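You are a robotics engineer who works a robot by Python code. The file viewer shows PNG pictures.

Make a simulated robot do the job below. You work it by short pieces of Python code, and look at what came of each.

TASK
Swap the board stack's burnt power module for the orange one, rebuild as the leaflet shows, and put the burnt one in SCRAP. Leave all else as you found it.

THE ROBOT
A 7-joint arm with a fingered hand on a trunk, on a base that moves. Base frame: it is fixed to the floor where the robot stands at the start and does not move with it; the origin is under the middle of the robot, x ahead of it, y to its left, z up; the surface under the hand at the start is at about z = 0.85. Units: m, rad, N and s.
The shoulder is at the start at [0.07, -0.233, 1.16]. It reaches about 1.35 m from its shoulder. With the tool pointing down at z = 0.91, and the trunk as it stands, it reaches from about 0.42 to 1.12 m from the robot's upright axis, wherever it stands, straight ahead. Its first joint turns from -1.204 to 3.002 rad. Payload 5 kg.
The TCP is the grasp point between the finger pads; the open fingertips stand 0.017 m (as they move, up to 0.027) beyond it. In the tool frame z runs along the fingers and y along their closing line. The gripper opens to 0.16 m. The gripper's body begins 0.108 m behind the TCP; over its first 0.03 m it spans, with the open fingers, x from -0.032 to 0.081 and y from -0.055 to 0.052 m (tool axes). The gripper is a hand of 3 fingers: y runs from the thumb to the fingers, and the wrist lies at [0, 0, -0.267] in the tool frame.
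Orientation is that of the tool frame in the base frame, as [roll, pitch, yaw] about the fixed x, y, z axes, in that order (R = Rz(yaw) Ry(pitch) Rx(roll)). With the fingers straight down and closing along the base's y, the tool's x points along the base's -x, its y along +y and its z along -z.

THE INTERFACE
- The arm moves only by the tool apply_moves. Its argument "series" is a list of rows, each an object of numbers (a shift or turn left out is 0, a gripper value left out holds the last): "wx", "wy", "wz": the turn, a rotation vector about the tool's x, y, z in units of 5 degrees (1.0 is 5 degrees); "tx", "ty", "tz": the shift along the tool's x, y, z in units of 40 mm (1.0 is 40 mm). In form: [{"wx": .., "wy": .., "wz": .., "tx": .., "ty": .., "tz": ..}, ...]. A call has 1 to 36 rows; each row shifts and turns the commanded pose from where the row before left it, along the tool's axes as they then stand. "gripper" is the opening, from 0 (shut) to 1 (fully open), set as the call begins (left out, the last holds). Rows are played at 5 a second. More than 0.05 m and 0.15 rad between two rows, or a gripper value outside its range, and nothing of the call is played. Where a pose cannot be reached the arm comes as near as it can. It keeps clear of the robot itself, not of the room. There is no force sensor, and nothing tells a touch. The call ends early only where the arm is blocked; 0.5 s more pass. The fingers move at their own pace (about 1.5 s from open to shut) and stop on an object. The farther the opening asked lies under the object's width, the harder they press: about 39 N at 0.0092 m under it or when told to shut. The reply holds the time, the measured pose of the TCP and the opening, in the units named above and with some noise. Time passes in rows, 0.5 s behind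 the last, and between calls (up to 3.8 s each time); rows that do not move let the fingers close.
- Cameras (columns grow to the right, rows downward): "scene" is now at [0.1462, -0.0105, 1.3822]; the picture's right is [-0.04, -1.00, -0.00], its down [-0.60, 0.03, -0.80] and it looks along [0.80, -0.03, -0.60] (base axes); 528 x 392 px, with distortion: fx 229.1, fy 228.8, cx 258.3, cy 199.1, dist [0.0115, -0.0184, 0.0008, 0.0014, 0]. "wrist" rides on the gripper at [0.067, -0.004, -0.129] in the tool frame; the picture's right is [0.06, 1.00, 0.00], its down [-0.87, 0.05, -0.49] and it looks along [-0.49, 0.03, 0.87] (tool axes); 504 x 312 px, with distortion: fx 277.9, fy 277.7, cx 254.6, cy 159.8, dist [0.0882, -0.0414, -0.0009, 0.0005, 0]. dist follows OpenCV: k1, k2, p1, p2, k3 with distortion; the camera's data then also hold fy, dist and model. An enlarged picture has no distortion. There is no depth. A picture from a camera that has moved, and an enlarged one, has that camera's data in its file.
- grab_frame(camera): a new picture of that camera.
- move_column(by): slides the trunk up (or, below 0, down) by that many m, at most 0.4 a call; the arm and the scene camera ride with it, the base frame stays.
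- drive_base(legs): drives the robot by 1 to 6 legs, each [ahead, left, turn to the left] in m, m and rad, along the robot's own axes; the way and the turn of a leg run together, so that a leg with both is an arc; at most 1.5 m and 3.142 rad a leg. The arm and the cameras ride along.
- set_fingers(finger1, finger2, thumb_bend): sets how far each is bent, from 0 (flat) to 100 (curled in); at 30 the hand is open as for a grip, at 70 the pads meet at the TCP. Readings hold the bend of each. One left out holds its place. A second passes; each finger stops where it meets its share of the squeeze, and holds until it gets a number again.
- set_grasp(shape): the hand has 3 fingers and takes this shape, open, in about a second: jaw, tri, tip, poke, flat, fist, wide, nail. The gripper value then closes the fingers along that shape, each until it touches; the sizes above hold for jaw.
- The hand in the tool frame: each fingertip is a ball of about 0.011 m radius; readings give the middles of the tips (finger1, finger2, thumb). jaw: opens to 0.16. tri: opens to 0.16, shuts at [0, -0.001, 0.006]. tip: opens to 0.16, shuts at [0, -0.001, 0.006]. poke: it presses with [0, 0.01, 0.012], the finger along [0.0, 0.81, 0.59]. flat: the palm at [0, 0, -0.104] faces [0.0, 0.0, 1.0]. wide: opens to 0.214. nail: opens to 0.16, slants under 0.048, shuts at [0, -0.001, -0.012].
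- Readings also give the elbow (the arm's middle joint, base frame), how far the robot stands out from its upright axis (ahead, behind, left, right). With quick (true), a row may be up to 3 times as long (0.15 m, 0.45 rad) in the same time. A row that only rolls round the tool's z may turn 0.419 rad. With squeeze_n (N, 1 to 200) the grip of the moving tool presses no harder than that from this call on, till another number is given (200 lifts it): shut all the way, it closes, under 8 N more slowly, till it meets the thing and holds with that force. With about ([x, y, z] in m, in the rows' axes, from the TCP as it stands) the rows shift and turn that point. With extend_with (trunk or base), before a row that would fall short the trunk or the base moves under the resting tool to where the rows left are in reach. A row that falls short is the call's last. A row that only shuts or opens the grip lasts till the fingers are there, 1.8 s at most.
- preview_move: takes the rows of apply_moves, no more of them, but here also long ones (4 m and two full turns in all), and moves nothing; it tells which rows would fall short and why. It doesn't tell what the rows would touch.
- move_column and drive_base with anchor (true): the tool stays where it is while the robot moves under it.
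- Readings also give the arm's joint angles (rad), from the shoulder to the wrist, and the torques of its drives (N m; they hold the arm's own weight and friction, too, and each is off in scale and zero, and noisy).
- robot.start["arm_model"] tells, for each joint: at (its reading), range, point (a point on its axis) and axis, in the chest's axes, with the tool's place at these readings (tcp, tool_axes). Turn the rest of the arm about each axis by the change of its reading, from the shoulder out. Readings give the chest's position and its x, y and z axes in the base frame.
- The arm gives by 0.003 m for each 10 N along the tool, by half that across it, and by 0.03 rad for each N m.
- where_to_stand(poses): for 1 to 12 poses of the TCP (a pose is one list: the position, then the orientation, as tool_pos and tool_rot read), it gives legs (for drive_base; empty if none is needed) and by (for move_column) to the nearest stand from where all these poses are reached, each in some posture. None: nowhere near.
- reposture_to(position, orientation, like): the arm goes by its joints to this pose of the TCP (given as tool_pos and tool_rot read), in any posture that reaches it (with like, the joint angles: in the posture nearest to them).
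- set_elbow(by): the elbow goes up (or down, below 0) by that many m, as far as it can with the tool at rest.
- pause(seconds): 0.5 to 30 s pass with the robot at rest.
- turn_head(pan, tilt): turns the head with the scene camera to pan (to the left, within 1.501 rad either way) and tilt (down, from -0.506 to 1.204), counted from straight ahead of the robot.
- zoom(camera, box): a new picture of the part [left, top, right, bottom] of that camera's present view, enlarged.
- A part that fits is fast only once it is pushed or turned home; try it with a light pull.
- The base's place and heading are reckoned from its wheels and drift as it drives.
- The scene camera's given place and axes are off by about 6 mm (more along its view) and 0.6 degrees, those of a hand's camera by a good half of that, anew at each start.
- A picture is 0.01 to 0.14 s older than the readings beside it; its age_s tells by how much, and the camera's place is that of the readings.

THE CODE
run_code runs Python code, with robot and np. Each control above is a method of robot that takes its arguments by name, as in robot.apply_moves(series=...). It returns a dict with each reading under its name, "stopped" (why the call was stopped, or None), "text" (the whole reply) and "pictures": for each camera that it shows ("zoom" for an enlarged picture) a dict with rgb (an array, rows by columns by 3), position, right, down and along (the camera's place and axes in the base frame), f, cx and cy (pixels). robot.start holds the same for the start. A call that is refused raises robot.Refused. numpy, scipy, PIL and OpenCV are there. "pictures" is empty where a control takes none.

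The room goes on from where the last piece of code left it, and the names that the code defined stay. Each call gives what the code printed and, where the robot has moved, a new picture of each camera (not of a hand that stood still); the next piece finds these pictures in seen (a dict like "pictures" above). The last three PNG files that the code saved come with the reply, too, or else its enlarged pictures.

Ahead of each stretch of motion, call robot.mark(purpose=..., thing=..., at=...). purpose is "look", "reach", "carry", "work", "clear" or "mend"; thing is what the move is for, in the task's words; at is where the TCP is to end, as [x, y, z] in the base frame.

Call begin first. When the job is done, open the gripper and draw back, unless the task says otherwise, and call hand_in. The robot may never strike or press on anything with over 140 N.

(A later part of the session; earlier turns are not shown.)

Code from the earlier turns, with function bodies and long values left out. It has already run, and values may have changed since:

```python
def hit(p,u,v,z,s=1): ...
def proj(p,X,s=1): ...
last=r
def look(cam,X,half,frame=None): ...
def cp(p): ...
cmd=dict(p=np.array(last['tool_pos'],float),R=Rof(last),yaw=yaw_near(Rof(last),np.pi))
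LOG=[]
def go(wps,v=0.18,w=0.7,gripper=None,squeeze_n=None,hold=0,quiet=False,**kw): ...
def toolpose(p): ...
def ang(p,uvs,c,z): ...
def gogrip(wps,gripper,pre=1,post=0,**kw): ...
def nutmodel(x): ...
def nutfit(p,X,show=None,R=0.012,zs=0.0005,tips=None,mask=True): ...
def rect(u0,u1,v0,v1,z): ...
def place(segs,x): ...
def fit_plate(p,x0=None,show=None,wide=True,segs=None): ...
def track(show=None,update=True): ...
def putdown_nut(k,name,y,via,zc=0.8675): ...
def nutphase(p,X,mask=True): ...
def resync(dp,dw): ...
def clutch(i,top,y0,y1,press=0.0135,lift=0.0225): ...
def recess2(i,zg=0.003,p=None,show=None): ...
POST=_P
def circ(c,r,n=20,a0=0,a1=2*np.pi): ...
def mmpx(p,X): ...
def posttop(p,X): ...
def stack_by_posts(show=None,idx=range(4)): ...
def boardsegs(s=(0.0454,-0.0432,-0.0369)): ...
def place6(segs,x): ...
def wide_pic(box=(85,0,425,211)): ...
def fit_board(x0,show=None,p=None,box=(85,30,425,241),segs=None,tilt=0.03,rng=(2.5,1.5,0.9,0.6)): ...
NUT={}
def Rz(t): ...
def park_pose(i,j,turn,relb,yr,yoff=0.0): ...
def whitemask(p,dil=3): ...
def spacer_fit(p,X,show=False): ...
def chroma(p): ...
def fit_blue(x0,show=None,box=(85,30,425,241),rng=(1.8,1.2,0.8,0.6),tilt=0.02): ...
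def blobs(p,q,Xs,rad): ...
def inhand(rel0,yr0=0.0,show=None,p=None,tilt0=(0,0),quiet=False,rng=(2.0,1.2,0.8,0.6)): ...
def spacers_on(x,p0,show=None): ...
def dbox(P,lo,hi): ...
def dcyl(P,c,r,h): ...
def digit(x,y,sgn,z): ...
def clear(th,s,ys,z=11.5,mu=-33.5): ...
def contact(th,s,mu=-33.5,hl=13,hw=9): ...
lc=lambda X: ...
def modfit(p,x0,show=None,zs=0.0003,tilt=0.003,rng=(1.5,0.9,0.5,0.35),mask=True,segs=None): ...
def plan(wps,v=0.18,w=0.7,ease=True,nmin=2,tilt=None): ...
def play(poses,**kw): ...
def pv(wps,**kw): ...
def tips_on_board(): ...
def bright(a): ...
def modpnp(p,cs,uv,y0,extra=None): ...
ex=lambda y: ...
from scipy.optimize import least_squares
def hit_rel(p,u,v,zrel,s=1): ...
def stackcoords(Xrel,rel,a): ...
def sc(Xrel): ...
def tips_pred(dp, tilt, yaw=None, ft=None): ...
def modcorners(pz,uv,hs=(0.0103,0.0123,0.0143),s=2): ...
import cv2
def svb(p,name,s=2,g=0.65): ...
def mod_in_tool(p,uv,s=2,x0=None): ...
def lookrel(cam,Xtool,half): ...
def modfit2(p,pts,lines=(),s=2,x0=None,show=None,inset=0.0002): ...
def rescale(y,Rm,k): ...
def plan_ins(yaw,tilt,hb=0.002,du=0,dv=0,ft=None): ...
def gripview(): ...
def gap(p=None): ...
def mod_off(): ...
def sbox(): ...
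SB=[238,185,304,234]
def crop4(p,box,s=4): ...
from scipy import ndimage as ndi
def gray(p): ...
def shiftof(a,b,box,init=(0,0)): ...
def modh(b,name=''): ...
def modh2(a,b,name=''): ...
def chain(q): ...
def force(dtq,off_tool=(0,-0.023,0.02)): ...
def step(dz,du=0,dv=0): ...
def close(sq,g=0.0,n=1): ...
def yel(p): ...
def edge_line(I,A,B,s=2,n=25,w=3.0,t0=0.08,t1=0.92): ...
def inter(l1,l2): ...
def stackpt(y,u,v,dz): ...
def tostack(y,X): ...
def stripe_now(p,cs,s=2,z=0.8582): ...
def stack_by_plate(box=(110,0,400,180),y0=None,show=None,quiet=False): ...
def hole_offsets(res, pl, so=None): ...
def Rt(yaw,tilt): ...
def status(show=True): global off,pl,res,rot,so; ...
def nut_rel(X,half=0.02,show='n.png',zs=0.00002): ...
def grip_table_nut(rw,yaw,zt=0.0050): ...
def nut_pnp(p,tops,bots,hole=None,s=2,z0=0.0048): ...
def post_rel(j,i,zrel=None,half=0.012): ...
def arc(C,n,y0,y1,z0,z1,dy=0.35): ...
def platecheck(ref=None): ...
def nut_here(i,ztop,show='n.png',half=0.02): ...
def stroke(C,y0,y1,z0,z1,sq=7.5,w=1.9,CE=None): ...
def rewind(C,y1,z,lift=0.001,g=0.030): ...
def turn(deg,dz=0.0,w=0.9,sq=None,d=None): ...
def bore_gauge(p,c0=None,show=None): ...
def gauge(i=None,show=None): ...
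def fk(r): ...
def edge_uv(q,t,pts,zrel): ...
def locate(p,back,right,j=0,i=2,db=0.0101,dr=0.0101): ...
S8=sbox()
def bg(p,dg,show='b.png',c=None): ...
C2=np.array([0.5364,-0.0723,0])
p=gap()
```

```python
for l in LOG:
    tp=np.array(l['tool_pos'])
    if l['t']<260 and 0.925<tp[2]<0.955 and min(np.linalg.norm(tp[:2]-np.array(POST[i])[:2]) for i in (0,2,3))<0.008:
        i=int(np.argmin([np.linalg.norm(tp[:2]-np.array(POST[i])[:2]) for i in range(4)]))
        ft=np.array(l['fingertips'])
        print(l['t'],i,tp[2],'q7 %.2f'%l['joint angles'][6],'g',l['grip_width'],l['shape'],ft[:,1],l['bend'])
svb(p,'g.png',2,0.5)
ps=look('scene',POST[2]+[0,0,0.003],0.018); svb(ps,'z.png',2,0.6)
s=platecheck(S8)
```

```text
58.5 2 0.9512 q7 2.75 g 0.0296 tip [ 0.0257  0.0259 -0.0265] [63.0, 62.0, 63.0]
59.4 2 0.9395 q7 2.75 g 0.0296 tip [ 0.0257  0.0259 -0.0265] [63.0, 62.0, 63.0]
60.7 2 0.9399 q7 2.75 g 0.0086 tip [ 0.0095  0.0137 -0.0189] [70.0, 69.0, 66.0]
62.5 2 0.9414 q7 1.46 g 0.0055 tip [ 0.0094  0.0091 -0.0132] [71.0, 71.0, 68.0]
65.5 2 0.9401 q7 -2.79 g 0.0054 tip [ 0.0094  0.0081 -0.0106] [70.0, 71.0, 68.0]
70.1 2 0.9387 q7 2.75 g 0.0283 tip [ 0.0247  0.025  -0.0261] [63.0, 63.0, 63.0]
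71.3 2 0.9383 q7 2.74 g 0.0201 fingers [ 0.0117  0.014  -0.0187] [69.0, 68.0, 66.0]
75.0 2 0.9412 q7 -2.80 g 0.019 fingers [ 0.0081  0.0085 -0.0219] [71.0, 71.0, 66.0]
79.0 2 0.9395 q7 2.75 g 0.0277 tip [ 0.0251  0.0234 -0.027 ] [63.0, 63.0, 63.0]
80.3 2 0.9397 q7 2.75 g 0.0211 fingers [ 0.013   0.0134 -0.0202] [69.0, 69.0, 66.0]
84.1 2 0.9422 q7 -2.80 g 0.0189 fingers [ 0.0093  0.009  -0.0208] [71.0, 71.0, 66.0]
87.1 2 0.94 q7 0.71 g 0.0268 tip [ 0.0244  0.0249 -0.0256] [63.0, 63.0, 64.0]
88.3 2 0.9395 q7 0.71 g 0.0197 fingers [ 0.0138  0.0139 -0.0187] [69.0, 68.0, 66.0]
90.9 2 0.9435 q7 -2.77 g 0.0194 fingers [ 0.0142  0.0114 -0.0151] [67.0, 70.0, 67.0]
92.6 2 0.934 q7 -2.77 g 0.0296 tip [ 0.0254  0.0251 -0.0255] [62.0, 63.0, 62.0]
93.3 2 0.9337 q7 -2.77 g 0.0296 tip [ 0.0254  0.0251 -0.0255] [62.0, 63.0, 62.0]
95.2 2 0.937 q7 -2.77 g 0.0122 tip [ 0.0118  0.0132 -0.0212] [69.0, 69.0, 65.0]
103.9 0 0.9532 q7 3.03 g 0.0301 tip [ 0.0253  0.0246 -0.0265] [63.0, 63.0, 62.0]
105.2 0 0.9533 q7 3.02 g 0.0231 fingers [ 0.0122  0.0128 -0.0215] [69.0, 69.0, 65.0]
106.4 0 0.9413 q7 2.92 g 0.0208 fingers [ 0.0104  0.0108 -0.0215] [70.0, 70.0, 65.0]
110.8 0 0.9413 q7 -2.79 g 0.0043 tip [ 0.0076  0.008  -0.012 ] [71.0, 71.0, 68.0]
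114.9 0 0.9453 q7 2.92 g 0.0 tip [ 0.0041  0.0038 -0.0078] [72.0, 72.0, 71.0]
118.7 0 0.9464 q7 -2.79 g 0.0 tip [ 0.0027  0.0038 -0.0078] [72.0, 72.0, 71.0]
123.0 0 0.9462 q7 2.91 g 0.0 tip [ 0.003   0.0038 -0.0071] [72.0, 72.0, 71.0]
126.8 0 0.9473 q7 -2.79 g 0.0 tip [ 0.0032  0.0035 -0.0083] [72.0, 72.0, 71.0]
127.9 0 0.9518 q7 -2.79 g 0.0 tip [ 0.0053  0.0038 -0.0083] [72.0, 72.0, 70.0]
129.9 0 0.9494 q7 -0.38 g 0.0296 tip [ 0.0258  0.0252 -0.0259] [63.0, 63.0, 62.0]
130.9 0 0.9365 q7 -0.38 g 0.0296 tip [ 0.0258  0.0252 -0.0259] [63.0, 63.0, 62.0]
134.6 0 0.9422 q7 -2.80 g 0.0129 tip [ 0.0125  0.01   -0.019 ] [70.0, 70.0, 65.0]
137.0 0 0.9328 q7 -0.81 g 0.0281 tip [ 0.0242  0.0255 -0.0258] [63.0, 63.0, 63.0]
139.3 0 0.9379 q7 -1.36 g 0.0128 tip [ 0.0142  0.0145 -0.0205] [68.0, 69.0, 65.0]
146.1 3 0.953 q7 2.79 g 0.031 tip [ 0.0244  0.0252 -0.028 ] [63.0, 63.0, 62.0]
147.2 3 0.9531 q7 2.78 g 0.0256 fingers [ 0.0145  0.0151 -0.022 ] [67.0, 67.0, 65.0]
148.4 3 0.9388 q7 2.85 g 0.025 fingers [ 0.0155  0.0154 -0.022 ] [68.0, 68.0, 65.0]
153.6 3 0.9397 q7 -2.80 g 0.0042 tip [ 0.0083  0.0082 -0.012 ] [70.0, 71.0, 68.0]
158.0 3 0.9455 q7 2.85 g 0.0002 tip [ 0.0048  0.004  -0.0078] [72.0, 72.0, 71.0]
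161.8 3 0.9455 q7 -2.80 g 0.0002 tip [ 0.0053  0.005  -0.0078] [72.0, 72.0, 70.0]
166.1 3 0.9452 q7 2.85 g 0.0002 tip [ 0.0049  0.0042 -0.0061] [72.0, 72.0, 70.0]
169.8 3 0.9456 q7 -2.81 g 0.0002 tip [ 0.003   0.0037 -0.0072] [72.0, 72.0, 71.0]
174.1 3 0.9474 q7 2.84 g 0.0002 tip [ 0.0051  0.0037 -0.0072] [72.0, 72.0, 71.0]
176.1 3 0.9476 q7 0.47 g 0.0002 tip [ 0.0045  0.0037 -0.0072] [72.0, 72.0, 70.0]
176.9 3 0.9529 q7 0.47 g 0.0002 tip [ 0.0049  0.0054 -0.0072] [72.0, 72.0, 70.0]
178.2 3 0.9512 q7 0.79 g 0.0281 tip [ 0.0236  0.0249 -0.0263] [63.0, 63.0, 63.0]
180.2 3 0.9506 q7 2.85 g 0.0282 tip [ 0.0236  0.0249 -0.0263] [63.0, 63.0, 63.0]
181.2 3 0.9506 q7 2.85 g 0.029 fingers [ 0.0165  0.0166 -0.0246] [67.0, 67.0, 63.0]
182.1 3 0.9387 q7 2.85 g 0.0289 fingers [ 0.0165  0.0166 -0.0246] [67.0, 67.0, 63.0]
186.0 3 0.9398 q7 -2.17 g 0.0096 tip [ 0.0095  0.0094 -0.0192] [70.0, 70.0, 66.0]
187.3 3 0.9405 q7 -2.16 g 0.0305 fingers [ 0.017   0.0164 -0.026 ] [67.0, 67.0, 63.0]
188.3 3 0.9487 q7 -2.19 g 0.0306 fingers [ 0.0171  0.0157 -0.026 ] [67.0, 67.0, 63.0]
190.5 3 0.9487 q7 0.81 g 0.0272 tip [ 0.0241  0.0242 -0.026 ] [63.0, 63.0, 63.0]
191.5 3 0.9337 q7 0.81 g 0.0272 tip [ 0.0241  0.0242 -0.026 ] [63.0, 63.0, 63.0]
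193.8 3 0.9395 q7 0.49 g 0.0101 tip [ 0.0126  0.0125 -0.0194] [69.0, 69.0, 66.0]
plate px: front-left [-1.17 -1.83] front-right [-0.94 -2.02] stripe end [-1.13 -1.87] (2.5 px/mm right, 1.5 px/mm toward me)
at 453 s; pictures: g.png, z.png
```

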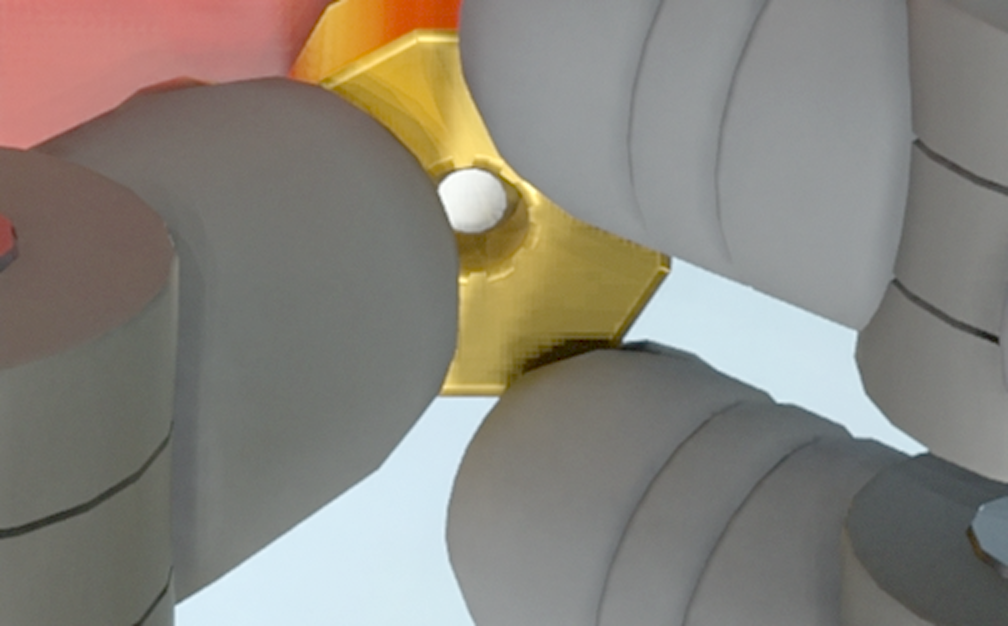

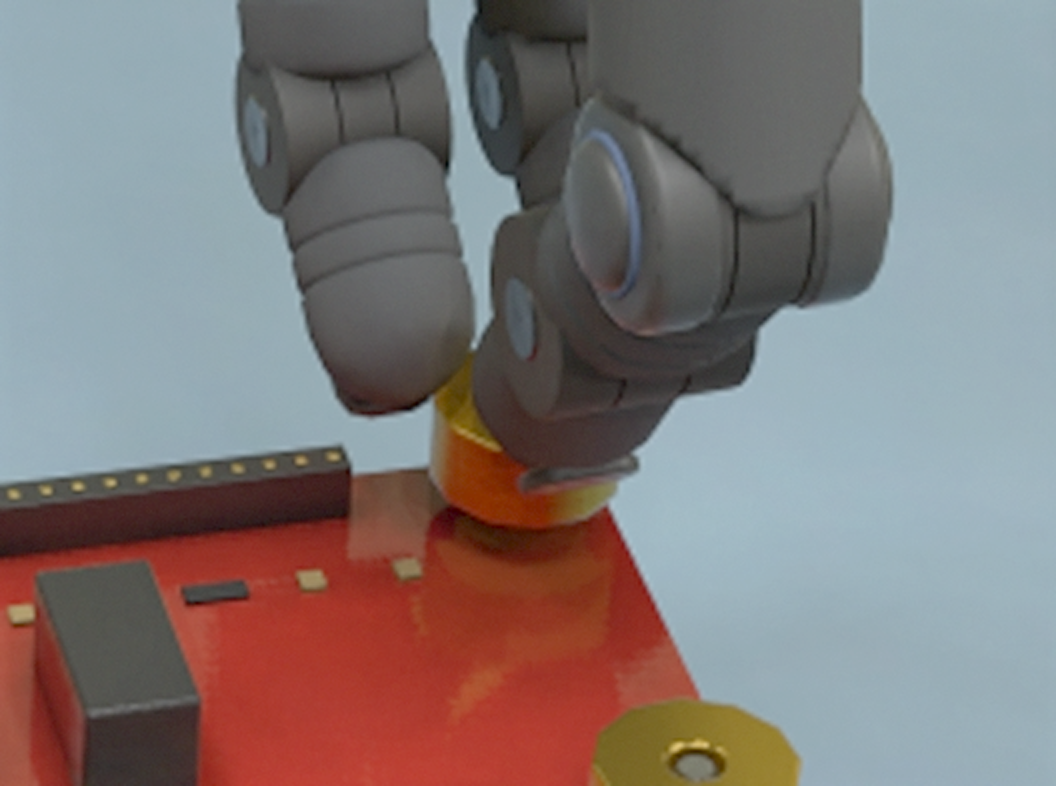

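```python
rewind(np.array([0.5365,-0.0714]),7.04,0.9378,lift=0.004)
tq0=np.array(last['joint torques'])
p=gap(); dg=bg(p,0.0026); s=platecheck(S8)
```

```text
t 457.5 stop None pos [0.537, -0.0734, 0.9401] err mm [ 0.5 -2.   2.3] mrad [-1. -1.  8.] grip 0.0289 yaw 7.040
   q [-0.318, 2.381, 0.054, 2.131, -0.843, 0.445, -2.939] tq [21.64, 30.18, 8.71, -8.97, -0.09, -0.03, -0.2]
   tips [[0.0148, 0.0254, 0.007], [-0.0151, 0.0246, 0.0062], [-0.0007, -0.027, 0.0051]] [63.0, 63.0, 63.0]
depth 2.60 mm, side -0.01, r bore 3.39 tip 2.01 post in tool [ 0.11  0.17 14.46]
plate px: front-left [-0.43 -1.14] front-right [-0.42 -1.12] stripe end [-0.46 -1.13] (2.5 px/mm right, 1.5 px/mm toward me)
at 457 s; pictures: scene, wrist, b.png
```

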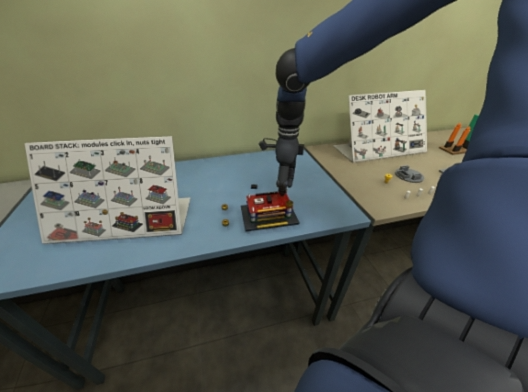

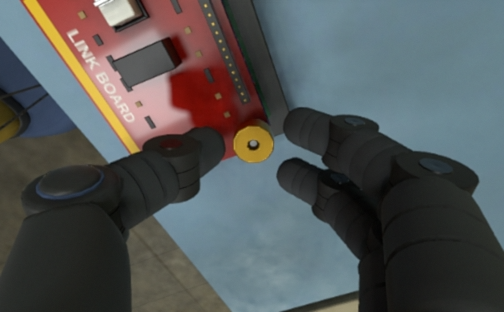

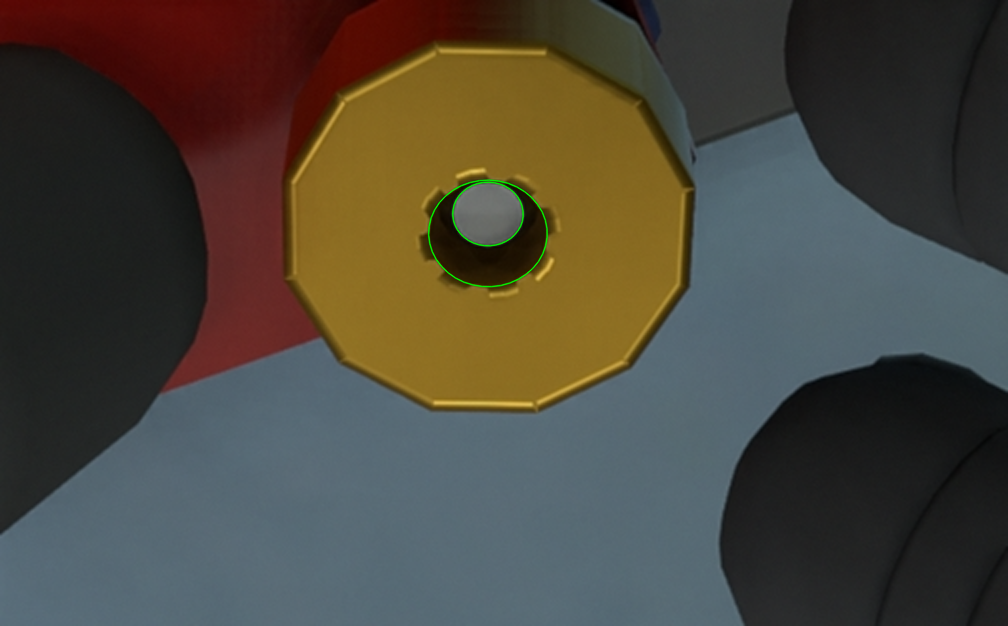

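```python
stroke(np.array([0.5365,-0.0714]),7.04,1.28,0.9375,0.9372,sq=7,w=1.9,CE=np.array([0.5364,-0.0716]))
rewind(np.array([0.5365,-0.0714]),7.04,0.9372,lift=0.004)
tq0=np.array(last['joint torques'])
p=gap(); dg=bg(p,0.0017); s=platecheck(S8)
```

```text
t 462.4 stop None pos [0.5387, -0.0728, 0.9416] err mm [ 2.3 -1.2  4.4] mrad [ 4.  0. -1.] grip 0.0052 yaw 1.280
   q [-0.414, 2.126, 0.368, 2.108, -1.211, 0.37, 2.759] tq [20.01, 32.95, 10.63, -5.77, -0.97, 0.03, -0.25]
   tips [[0.0152, 0.008, 0.006], [-0.0147, 0.0107, 0.0054], [0.0002, -0.0116, 0.0021]] [71.0, 70.0, 68.0]
   F [ 1.7 -1.9  2. ]
t 467.7 stop None pos [0.5367, -0.0733, 0.9392] err mm [ 0.2 -1.9  2. ] mrad [-3.  1.  0.] grip 0.0295 yaw 7.040
   q [-0.318, 2.389, 0.044, 2.133, -0.833, 0.443, -2.932] tq [22.22, 29.58, 8.78, -8.42, -0.11, -0.14, -0.16]
   tips [[0.0155, 0.0261, 0.0051], [-0.015, 0.0259, 0.0057], [0.0001, -0.0266, 0.005]] [62.0, 62.0, 63.0]
depth 1.75 mm, side -0.01, r bore 3.38 tip 2.01 post in tool [ 1.3  -0.43 13.45]
plate px: front-left [-0.56 -1.68] front-right [-0.35 -1.78] stripe end [-0.54 -1.72] (2.5 px/mm right, 1.5 px/mm toward me)
at 468 s; pictures: scene, wrist, b.png
```

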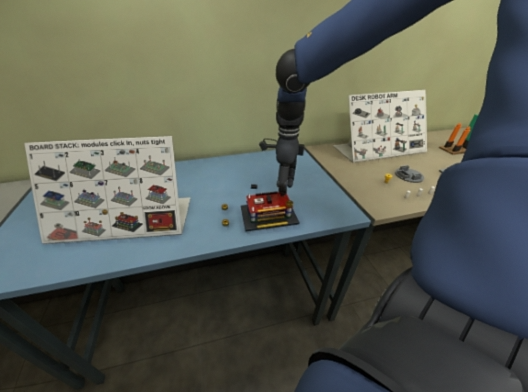

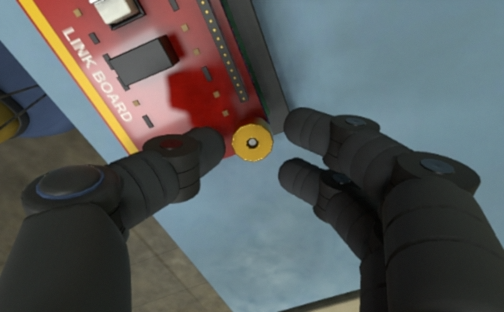

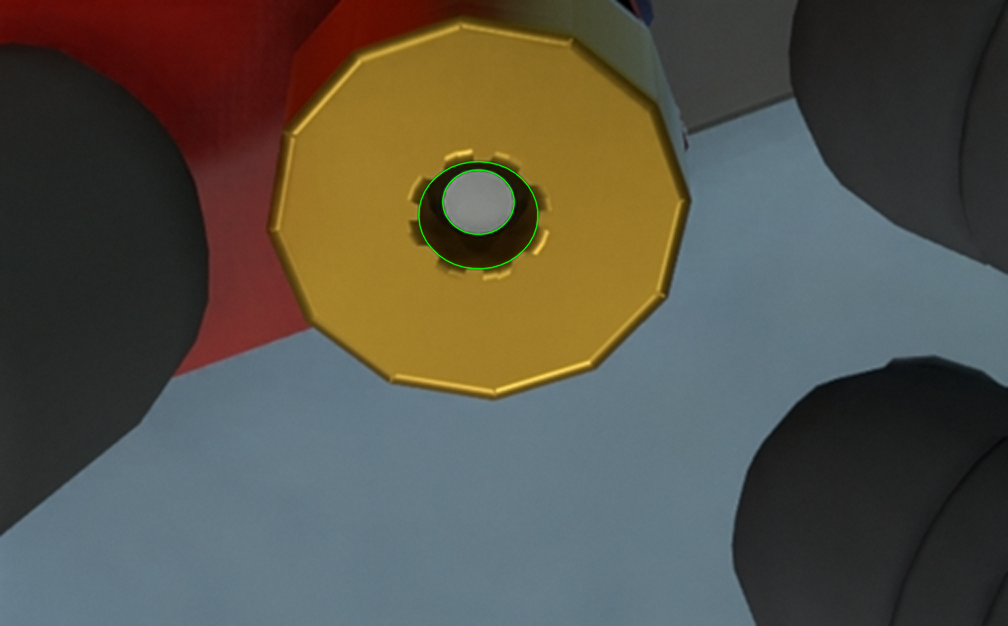

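```python
stroke(np.array([0.5368,-0.0709]),7.04,1.26,0.9371,0.9367,sq=7,w=1.9,CE=np.array([0.5361,-0.0714]))
CB=np.array([0.5366,-0.0721])
p0=cmd['p'].copy()
r=gogrip([(np.r_[p0[:2],0.9412],1.66,0.1,0),(np.r_[CB,0.9412],4.7,0.1,0),(np.r_[CB,0.9385],5.1,0.1,0),(np.r_[CB,0.9315],5.24,0.03,0)],gripper=0.030/0.16,squeeze_n=30,v=0.1,w=1.9)
tq0=np.array(last['joint torques'])
p=gap(); dg=bg(p,0.0009); s=platecheck(S8)
```

```text
t 472.9 stop None pos [0.5372, -0.0719, 0.9408] err mm [ 1.1 -0.5  4.1] mrad [ 2. -3. -2.] grip 0.0061 yaw 1.260
   q [-0.433, 2.096, 0.412, 2.11, -1.25, 0.354, 2.775] tq [18.89, 32.39, 9.27, -5.21, -2.26, 0.07, -0.3]
   tips [[0.0159, 0.0073, 0.0064], [-0.0154, 0.0095, 0.0059], [-0.0005, -0.0137, 0.0026]] [71.0, 70.0, 67.0]
   F [ 4.9 -3.4  1.5]
t 477.1 stop None pos [0.5371, -0.0738, 0.9359] err mm [ 0.5 -1.7  4.4] mrad [-3.  3.  2.] grip 0.0299 yaw 5.240
   q [-0.339, 2.313, 0.12, 2.128, -0.935, 0.417, -1.154] tq [21.31, 30.41, 9.43, -8.34, -0.13, -0.13, -0.21]
   tips [[0.0149, 0.0258, 0.0061], [-0.0149, 0.0253, 0.0072], [0.0005, -0.0272, 0.0045]] [62.0, 62.0, 63.0]
depth 0.86 mm, side 0.01, r bore 3.34 tip 2.01 post in tool [-0.65 -0.62  8.57]
plate px: front-left [-0.65 -2.23] front-right [-0.33 -2.34] stripe end [-0.56 -2.24] (2.5 px/mm right, 1.5 px/mm toward me)
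at 477 s; pictures: scene, wrist, b.png
```

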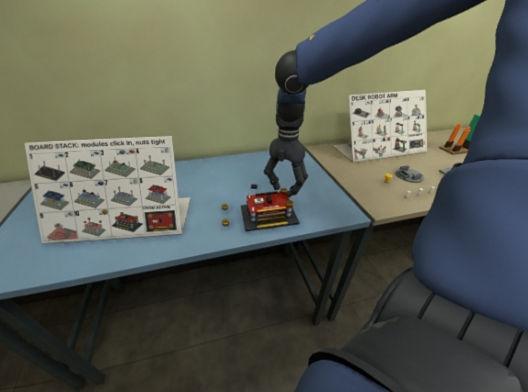

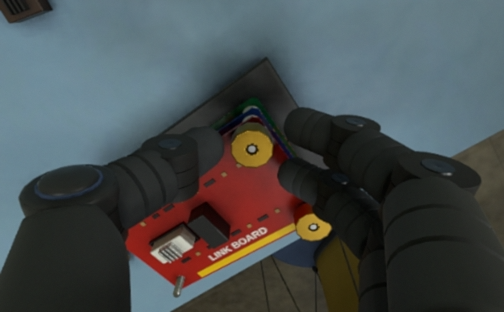

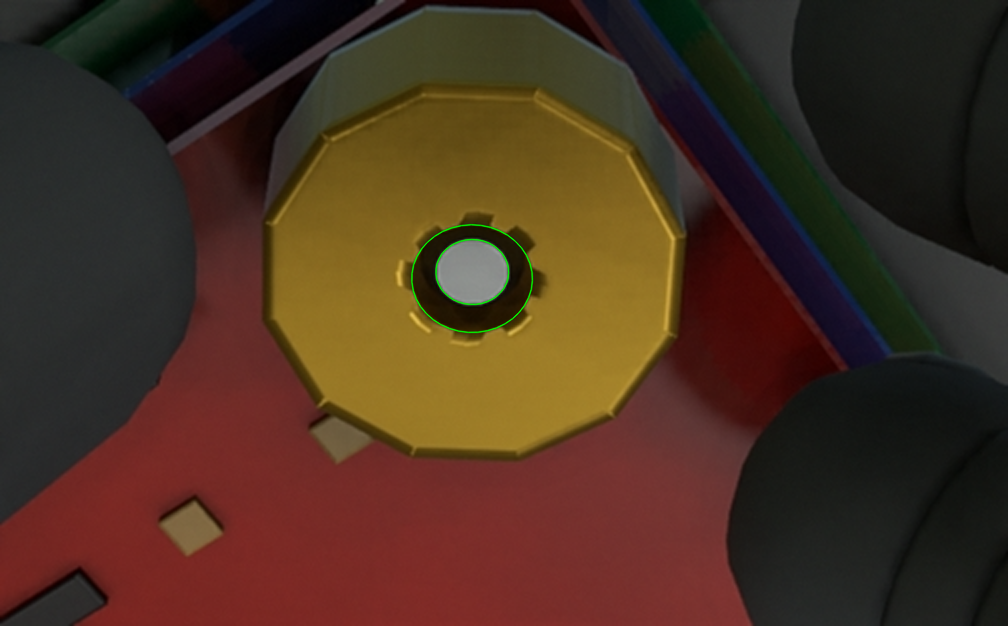

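```python
a=np.hstack([S8['rgb'],s['rgb']]); cv2.imwrite('z.png',cv2.resize(a,None,fx=1.5,fy=1.5)[:,:,::-1])
print(S8['position'],s['position'],S8['along'],s['along'],SB)
print([(l['t'],l['robot x, y, heading'],l['chest position']) for l in LOG[-10:]])
```

```text
[0.0456 0.3361 1.3805] [0.0453 0.336  1.3793] [ 0.6739 -0.4073 -0.6164] [ 0.6739 -0.4074 -0.6163] [238, 185, 304, 234]
[(440.9, [-0.088, 0.3875, 0.071], [-0.0822, 0.381, 1.1598]), (442.2, [-0.088, 0.3875, 0.071], [-0.0821, 0.3811, 1.1599]), (444.1, [-0.088, 0.3875, 0.071], [-0.082, 0.3811, 1.1599]), (447.6, [-0.088, 0.3875, 0.071], [-0.0833, 0.3806, 1.1585]), (452.7, [-0.088, 0.3875, 0.071], [-0.0833, 0.3802, 1.1582]), (457.5, [-0.088, 0.3875, 0.071], [-0.0832, 0.3807, 1.1587]), (462.4, [-0.0879, 0.3875, 0.071], [-0.0831, 0.3802, 1.1581]), (467.7, [-0.088, 0.3875, 0.071], [-0.0831, 0.3805, 1.1583]), (472.9, [-0.0879, 0.3875, 0.071], [-0.0825, 0.3811, 1.1581]), (477.1, [-0.088, 0.3875, 0.071], [-0.0829, 0.3807, 1.1584])]
at 477 s; pictures: z.png
```

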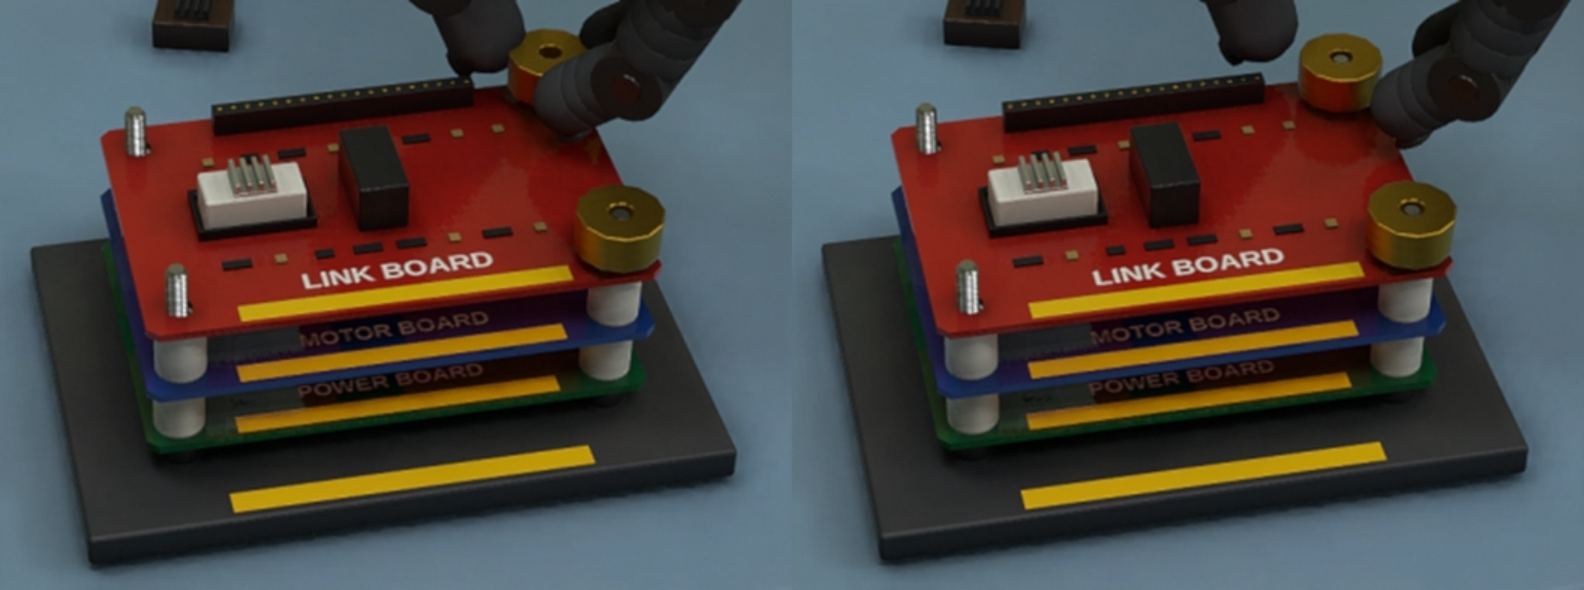

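```python
def sidestroke(C,CE,y0,y1,z,sq=8,w=1.0):
    # sink the last bit while the fingers close, then turn
    ps=plan([(np.r_[C[:2],z],y0,0.02,0)],0.02,0.7)[-1:]
    p0=cmd['p'].copy(); R0=cmd['R'].copy()
    cmd['p']=np.r_[C[:2],z]
    rest=plan([(np.r_[C[:2],z],y0-0.1,0.1,0),(np.r_[CE[:2],z],y1,0.1,0)],0.1,w)
    cmd['p']=p0
    r=play(ps+ps+ps+rest,gripper=0,squeeze_n=sq,quick=True)
    print('   F',force(np.array(last['joint torques'])-tq0,(0,0,0.01)).round(1))
```

```text
at 477 s; pictures: none, as the robot has not moved
```

```python
sidestroke(np.array([0.5368,-0.0713]),np.array([0.5363,-0.0721]),5.24,3.90,0.9304,sq=8,w=1.1)
p=gap(); svb(p,'g.png',2); dg=bg(p,0.00065); s=platecheck(S8)
```

```text
t 479.7 stop None pos [0.5379, -0.0728, 0.9341] err mm [ 1.6 -0.7  3.7] mrad [-3.  2. -1.] grip 0.0126 yaw 3.900
   q [-0.363, 2.231, 0.213, 2.121, -1.049, 0.396, 0.166] tq [22.33, 32.74, 11.37, -10.26, -0.37, -1.14, -0.21]
   tips [[0.0152, 0.0106, 0.0067], [-0.0152, 0.0128, 0.0066], [-0.0003, -0.0208, 0.0039]] [70.0, 68.0, 65.0]
   F [1.4 3.1 3.3]
depth 0.66 mm, side 0.01, r bore 3.30 tip 2.01 post in tool [-0.63 -0.13  6.69]
plate px: front-left [-0.72 -2.37] front-right [-0.54 -2.49] stripe end [-0.67 -2.38] (2.5 px/mm right, 1.5 px/mm toward me)
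at 480 s; pictures: scene, wrist, g.png, b.png
```

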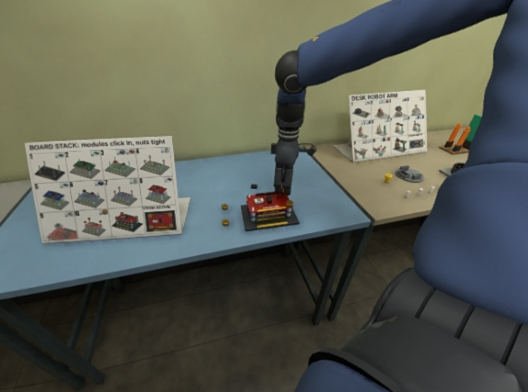

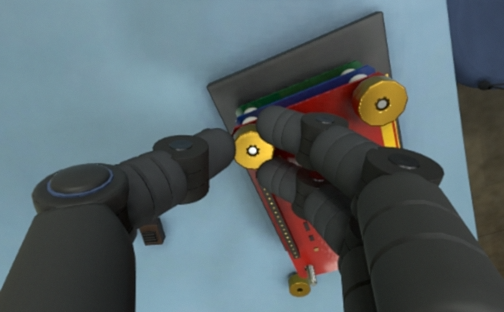

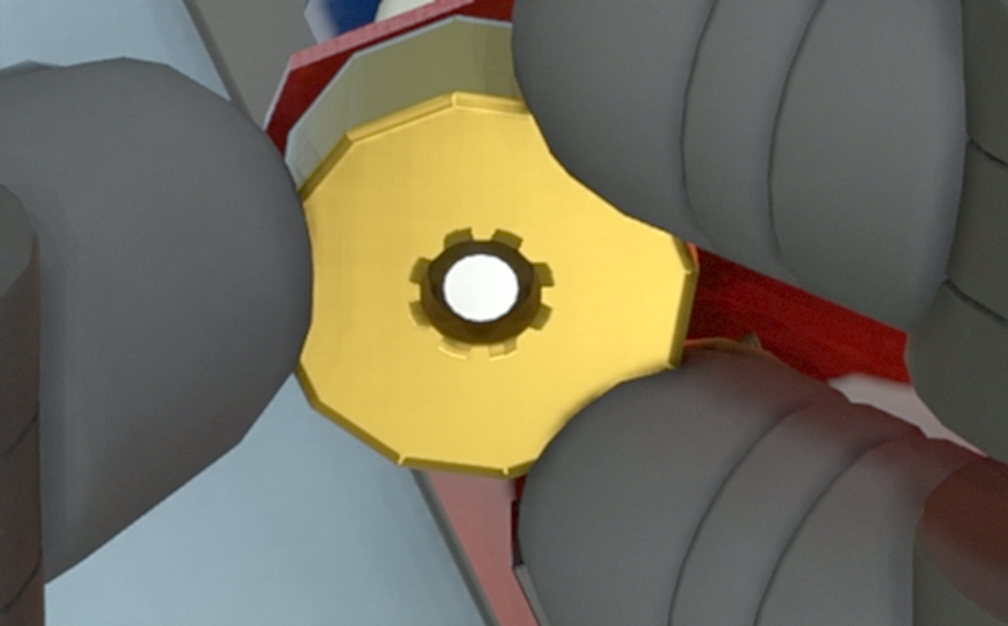

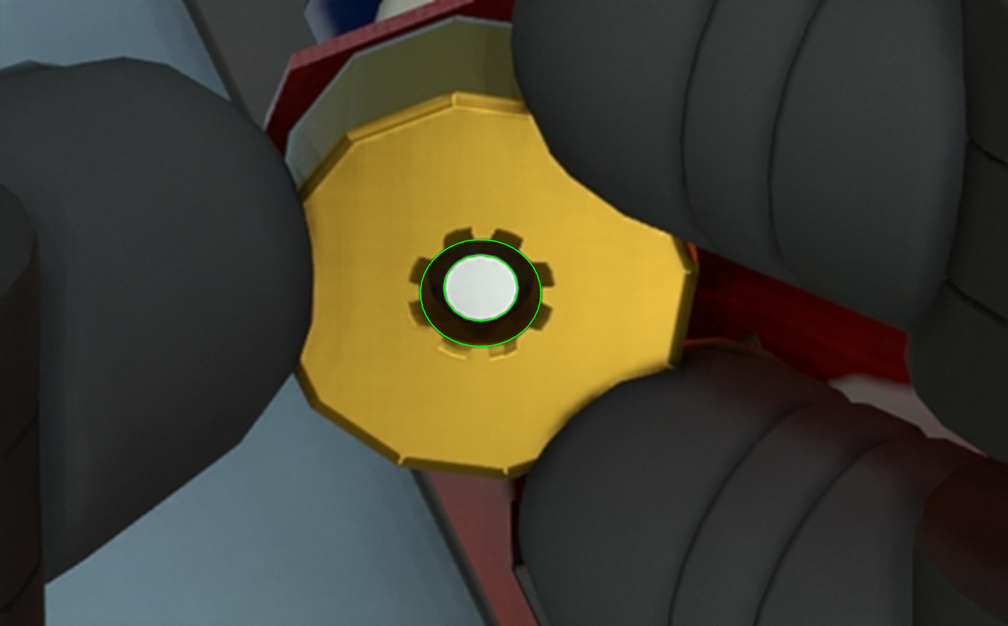

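```python
r=gogrip([(np.r_[0.5365,-0.0718,0.9325],4.3,0.1,0),(np.r_[0.5368,-0.0713,0.9312],5.24,0.1,0)],gripper=0.028/0.16,squeeze_n=30,v=0.1,w=1.9)
tq0=np.array(last['joint torques'])
sidestroke(np.array([0.5368,-0.0713]),np.array([0.5361,-0.0719]),5.24,3.92,0.9302,sq=8,w=0.9)
p=gap(); svb(p,'g.png',2); dg=bg(p,0.0005); s=platecheck(S8)
```

```text
t 482.2 stop None pos [0.5375, -0.073, 0.9326] err mm [ 0.7 -1.7  1.4] mrad [-2.  1. -1.] grip 0.0267 yaw 5.240
   q [-0.342, 2.304, 0.127, 2.126, -0.942, 0.415, -1.152] tq [22.67, 31.08, 9.87, -7.21, -0.18, -0.11, -0.21]
   tips [[0.0148, 0.0255, 0.0064], [-0.0157, 0.0251, 0.0054], [0.0001, -0.0254, 0.0046]] [63.0, 63.0, 63.0]
t 485.6 stop None pos [0.5364, -0.0744, 0.9337] err mm [ 0.3 -2.5  3.5] mrad [ 2. -1.  5.] grip 0.0135 yaw 3.920
   q [-0.363, 2.222, 0.215, 2.122, -1.052, 0.391, 0.14] tq [21.9, 33.63, 11.71, -9.08, -0.15, -0.46, -0.16]
   tips [[0.0147, 0.0118, 0.0063], [-0.0153, 0.0163, 0.0066], [0.0002, -0.0214, 0.0039]] [70.0, 67.0, 65.0]
   F [0.2 1.4 2.2]
depth 0.46 mm, side -0.00, r bore 3.30 tip 2.01 post in tool [-0.77  0.71  6.43]
plate px: front-left [-1.04 -0.63] front-right [-1.02 -0.79] stripe end [-1.06 -0.66] (2.5 px/mm right, 1.5 px/mm toward me)
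at 486 s; pictures: scene, wrist, g.png, b.png
```

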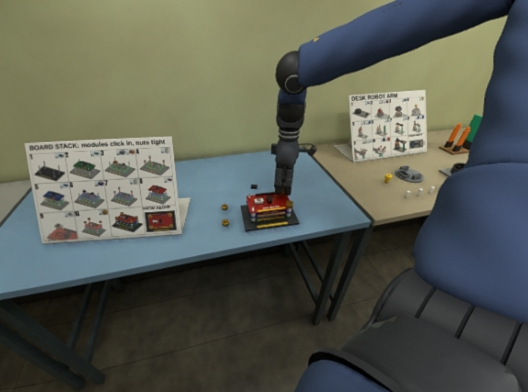

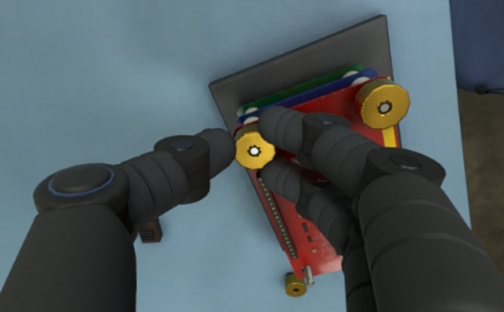

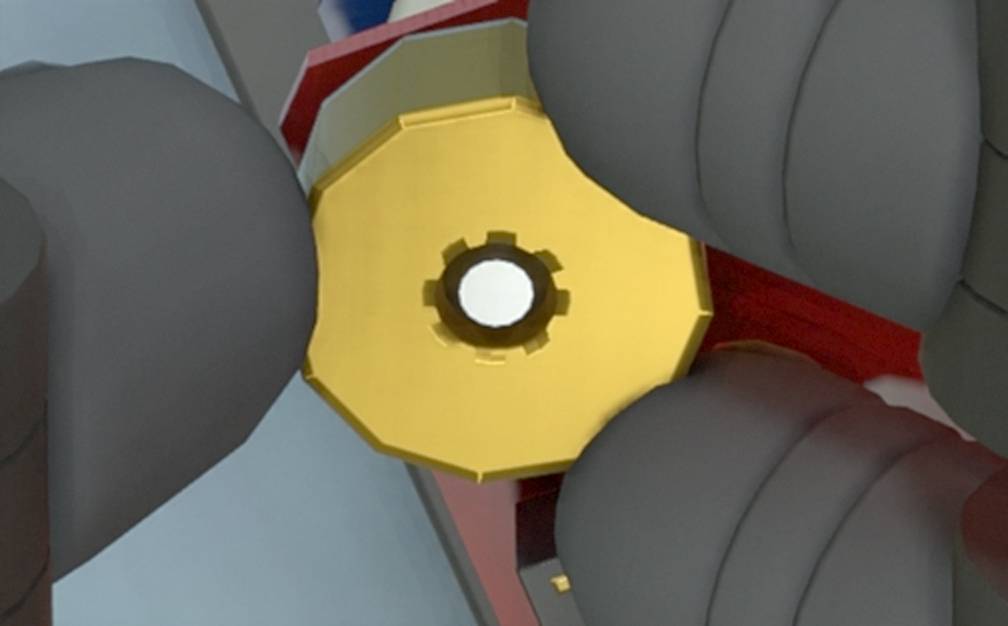

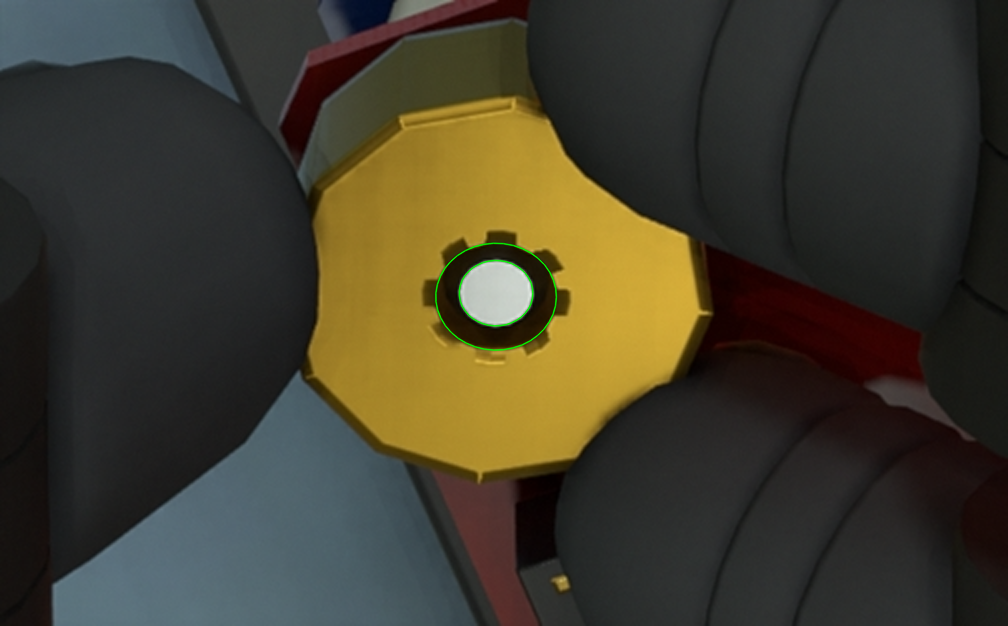

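```python
robot.mark(purpose='clear',thing='back-right nut',at=[0.537,-0.071,0.955])
p0=cmd['p'].copy()
r=gogrip([(p0+[0,0,0.022],3.92,0.10,0)],gripper=0.030/0.16,squeeze_n=30,v=0.1,quiet=True)
p=gap(); dg=bg(p,0.0005)
N3=np.array(NUT[3]); print(N3)
robot.mark(purpose='reach',thing='back-left nut',at=[float(N3[0]),float(N3[1]),0.867])
r=go([(np.array([0.56,-0.035,0.966]),3.88,0.18,0),(np.array([0.622,0.085,0.958]),3.76,0.18,0),(np.r_[N3[:2],0.925],3.75,0.15,0),(np.r_[N3[:2],0.893],3.75,0.1,0)],v=0.18)
rw,pn=nut_rel(np.r_[N3[:2],0.8652])
```

```text
depth 0.49 mm, side -0.00, r bore 3.32 tip 2.04 post in tool [-0.46 -0.67 30.57]
[0.6358 0.1106 0.8652]
t 490.9 stop None pos [0.6364, 0.1102, 0.8979] err mm [ 0.6 -0.4  4.9] mrad [-4. -3. -2.] grip 0.0309 yaw 3.750
   q [-0.813, 2.409, 0.689, 1.995, -1.068, 0.354, 0.574] tq [33.84, 17.26, 11.81, -7.16, -0.1, -0.13, -0.2]
   tips [[0.0145, 0.0258, 0.006], [-0.0151, 0.0246, 0.0063], [-0.0004, -0.027, 0.0048]] [62.0, 63.0, 62.0]
nut-tool mm [  1.16  -0.25 -32.89] in tool [-0.91 -0.79 32.89] fit 0.62 82
at 491 s; pictures: scene, wrist, b.png, n.png
```

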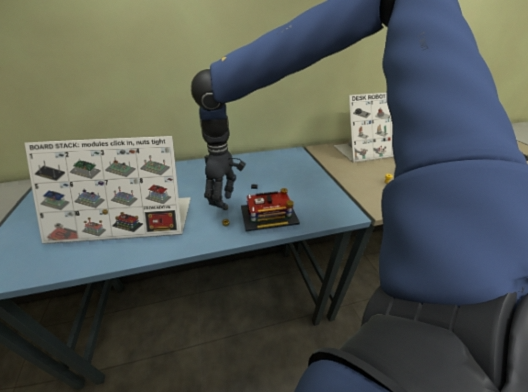

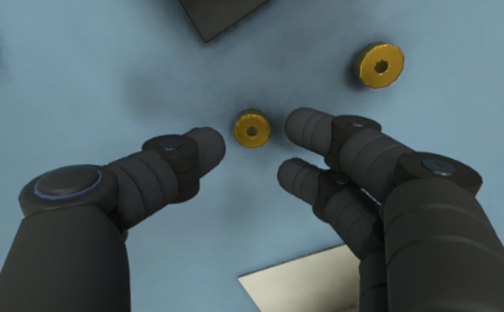

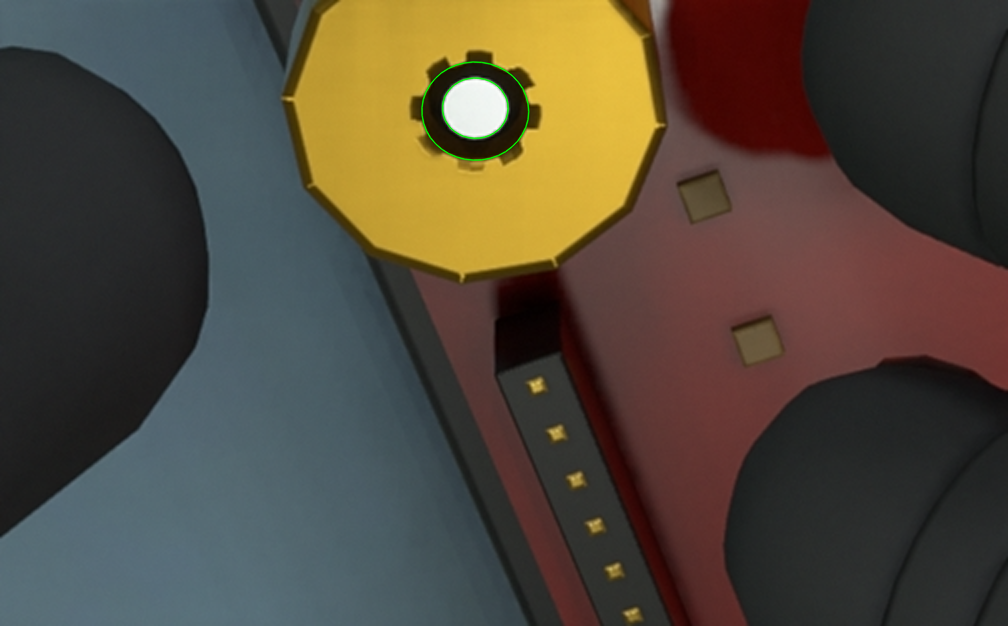

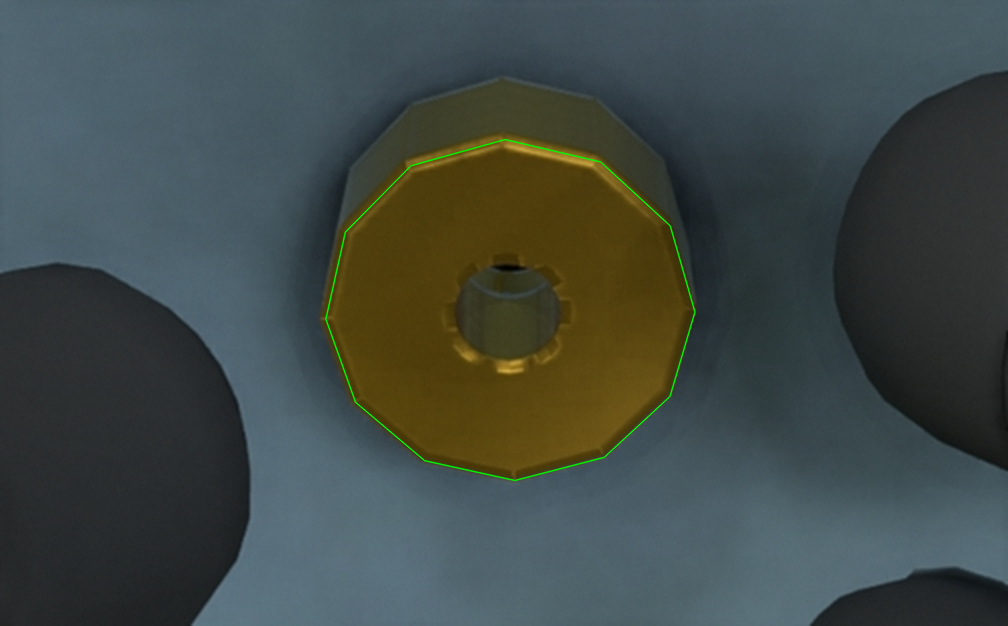

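```python
pt=grip_table_nut(rw,3.75,zt=0.0058)
p=gap(); svb(p,'g.png',2)
tz=[toolpose(gap())[0][2] for k in range(4)]; print(tz)
```

```text
t 492.0 stop None pos [0.6364, 0.1097, 0.8695] err mm [-1.  -0.   3.6] mrad [-5. -1. -2.] grip 0.0309 yaw 3.750
   q [-0.85, 2.412, 0.677, 1.995, -1.038, 0.318, 0.578] tq [35.22, 15.7, 11.79, -6.04, -0.11, -0.13, -0.17]
   tips [[0.0145, 0.0258, 0.006], [-0.0151, 0.0246, 0.0063], [-0.0004, -0.027, 0.0048]] [62.0, 63.0, 62.0]
t 493.3 stop None pos [0.6366, 0.1098, 0.8696] err mm [-0.8  0.1  3.7] mrad [-4. -3. -2.] grip 0.0158 yaw 3.750
   q [-0.85, 2.412, 0.677, 1.995, -1.038, 0.318, 0.578] tq [34.81, 16.01, 11.65, -6.34, -0.23, -0.09, -0.17]
   tips [[0.0154, 0.0174, 0.0052], [-0.0154, 0.0174, 0.0062], [-0.0008, -0.0185, 0.0041]] [67.0, 67.0, 66.0]
[np.float64(0.8704202901989974), np.float64(0.8704202901989974), np.float64(0.8704202901989974), np.float64(0.8704202901989974)]
at 493 s; pictures: scene, wrist, g.png
```

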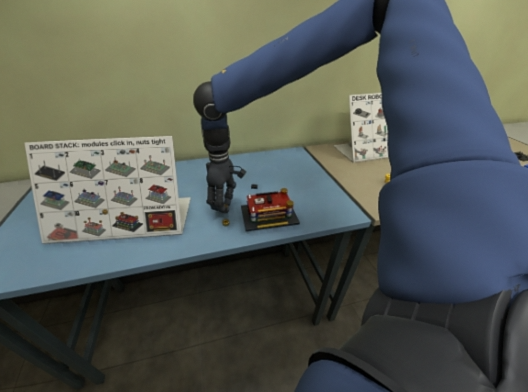

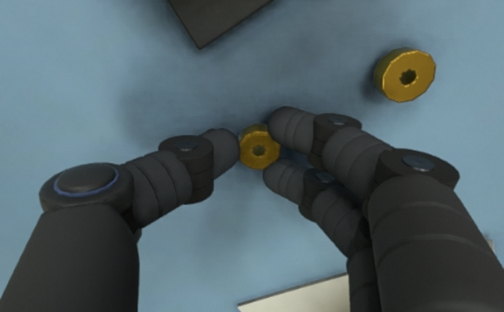

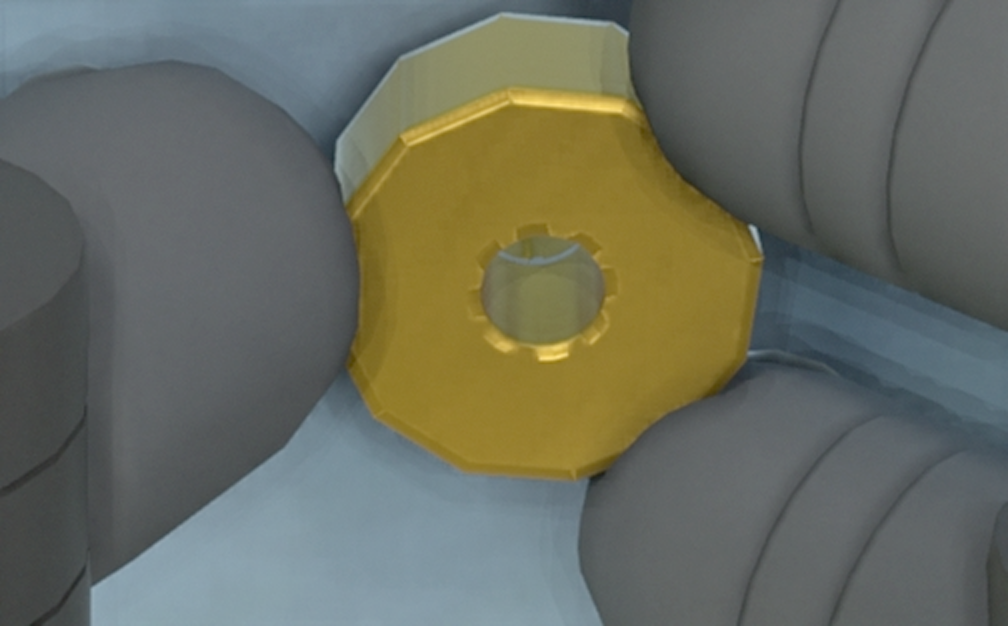

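```python
t,Rr=toolpose(p)
Xh=hit(cp(p),543/2,290/2,t[2]-0.0047); NN=Rr.T@(Xh-t); print('nut hole in tool',(NN*1000).round(2))
print(nut_pnp(p,[(510,89),(404,138),(762,258),(749,357),(577,478),(378,418)],[(503,12),(398,57),(614,22)],hole=np.array([543,290])))
yaw=3.75
ph=np.r_[np.array(POST[3])[:2]+[0.0003,0.0]-(Rt(yaw,0)@np.r_[NN[:2],0])[:2],0.951]
robot.mark(purpose='carry',thing='back-left nut',at=[float(ph[0]),float(ph[1]),0.934])
r=go([(pt+[0,0,0.012],yaw,0.06,0),(np.r_[pt[0]-0.003,pt[1]-0.004,0.935],yaw,0.16,0),(np.r_[0.615,0.085,0.961],yaw,0.16,0),(ph+[0.005,0.007,0.009],yaw,0.12,0),(ph+[0,0,0.004],yaw,0.05,0),(ph,yaw,0.03,0)],v=0.16)
p=gap(); svb(p,'g.png',2)
w=robot.grab_frame(camera='wrist')['pictures']['wrist']; svb(w,'w.png',2,0.8)
pz=look('wrist',POST[3]+[0,0,-0.008],0.014); svb(pz,'z.png',2)
```

```text
nut hole in tool [0.44 3.23 4.7 ]
nut top in tool [-1.43  3.48  7.81] bottom [-2.74  3.14 22.75] tilt deg [ 1.3 -5. ] res 7.3
(array([-0.0014,  0.0035,  0.0078]), array([-0.0027,  0.0031,  0.0228]))
t 495.5 stop None pos [0.5818, 0.038, 0.9545] err mm [-0.3  0.2  3.5] mrad [-4. -3. -2.] grip 0.0144 yaw 3.750
   q [-0.628, 2.264, 0.627, 2.087, -1.182, 0.398, 0.478] tq [27.86, 24.48, 12.01, -7.55, -0.24, 0.01, -0.24]
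   tips [[0.0154, 0.0174, 0.0052], [-0.0155, 0.0157, 0.0054], [-0.0008, -0.0185, 0.0041]] [67.0, 67.0, 66.0]
at 496 s; pictures: scene, wrist, g.png, w.png, z.png
```

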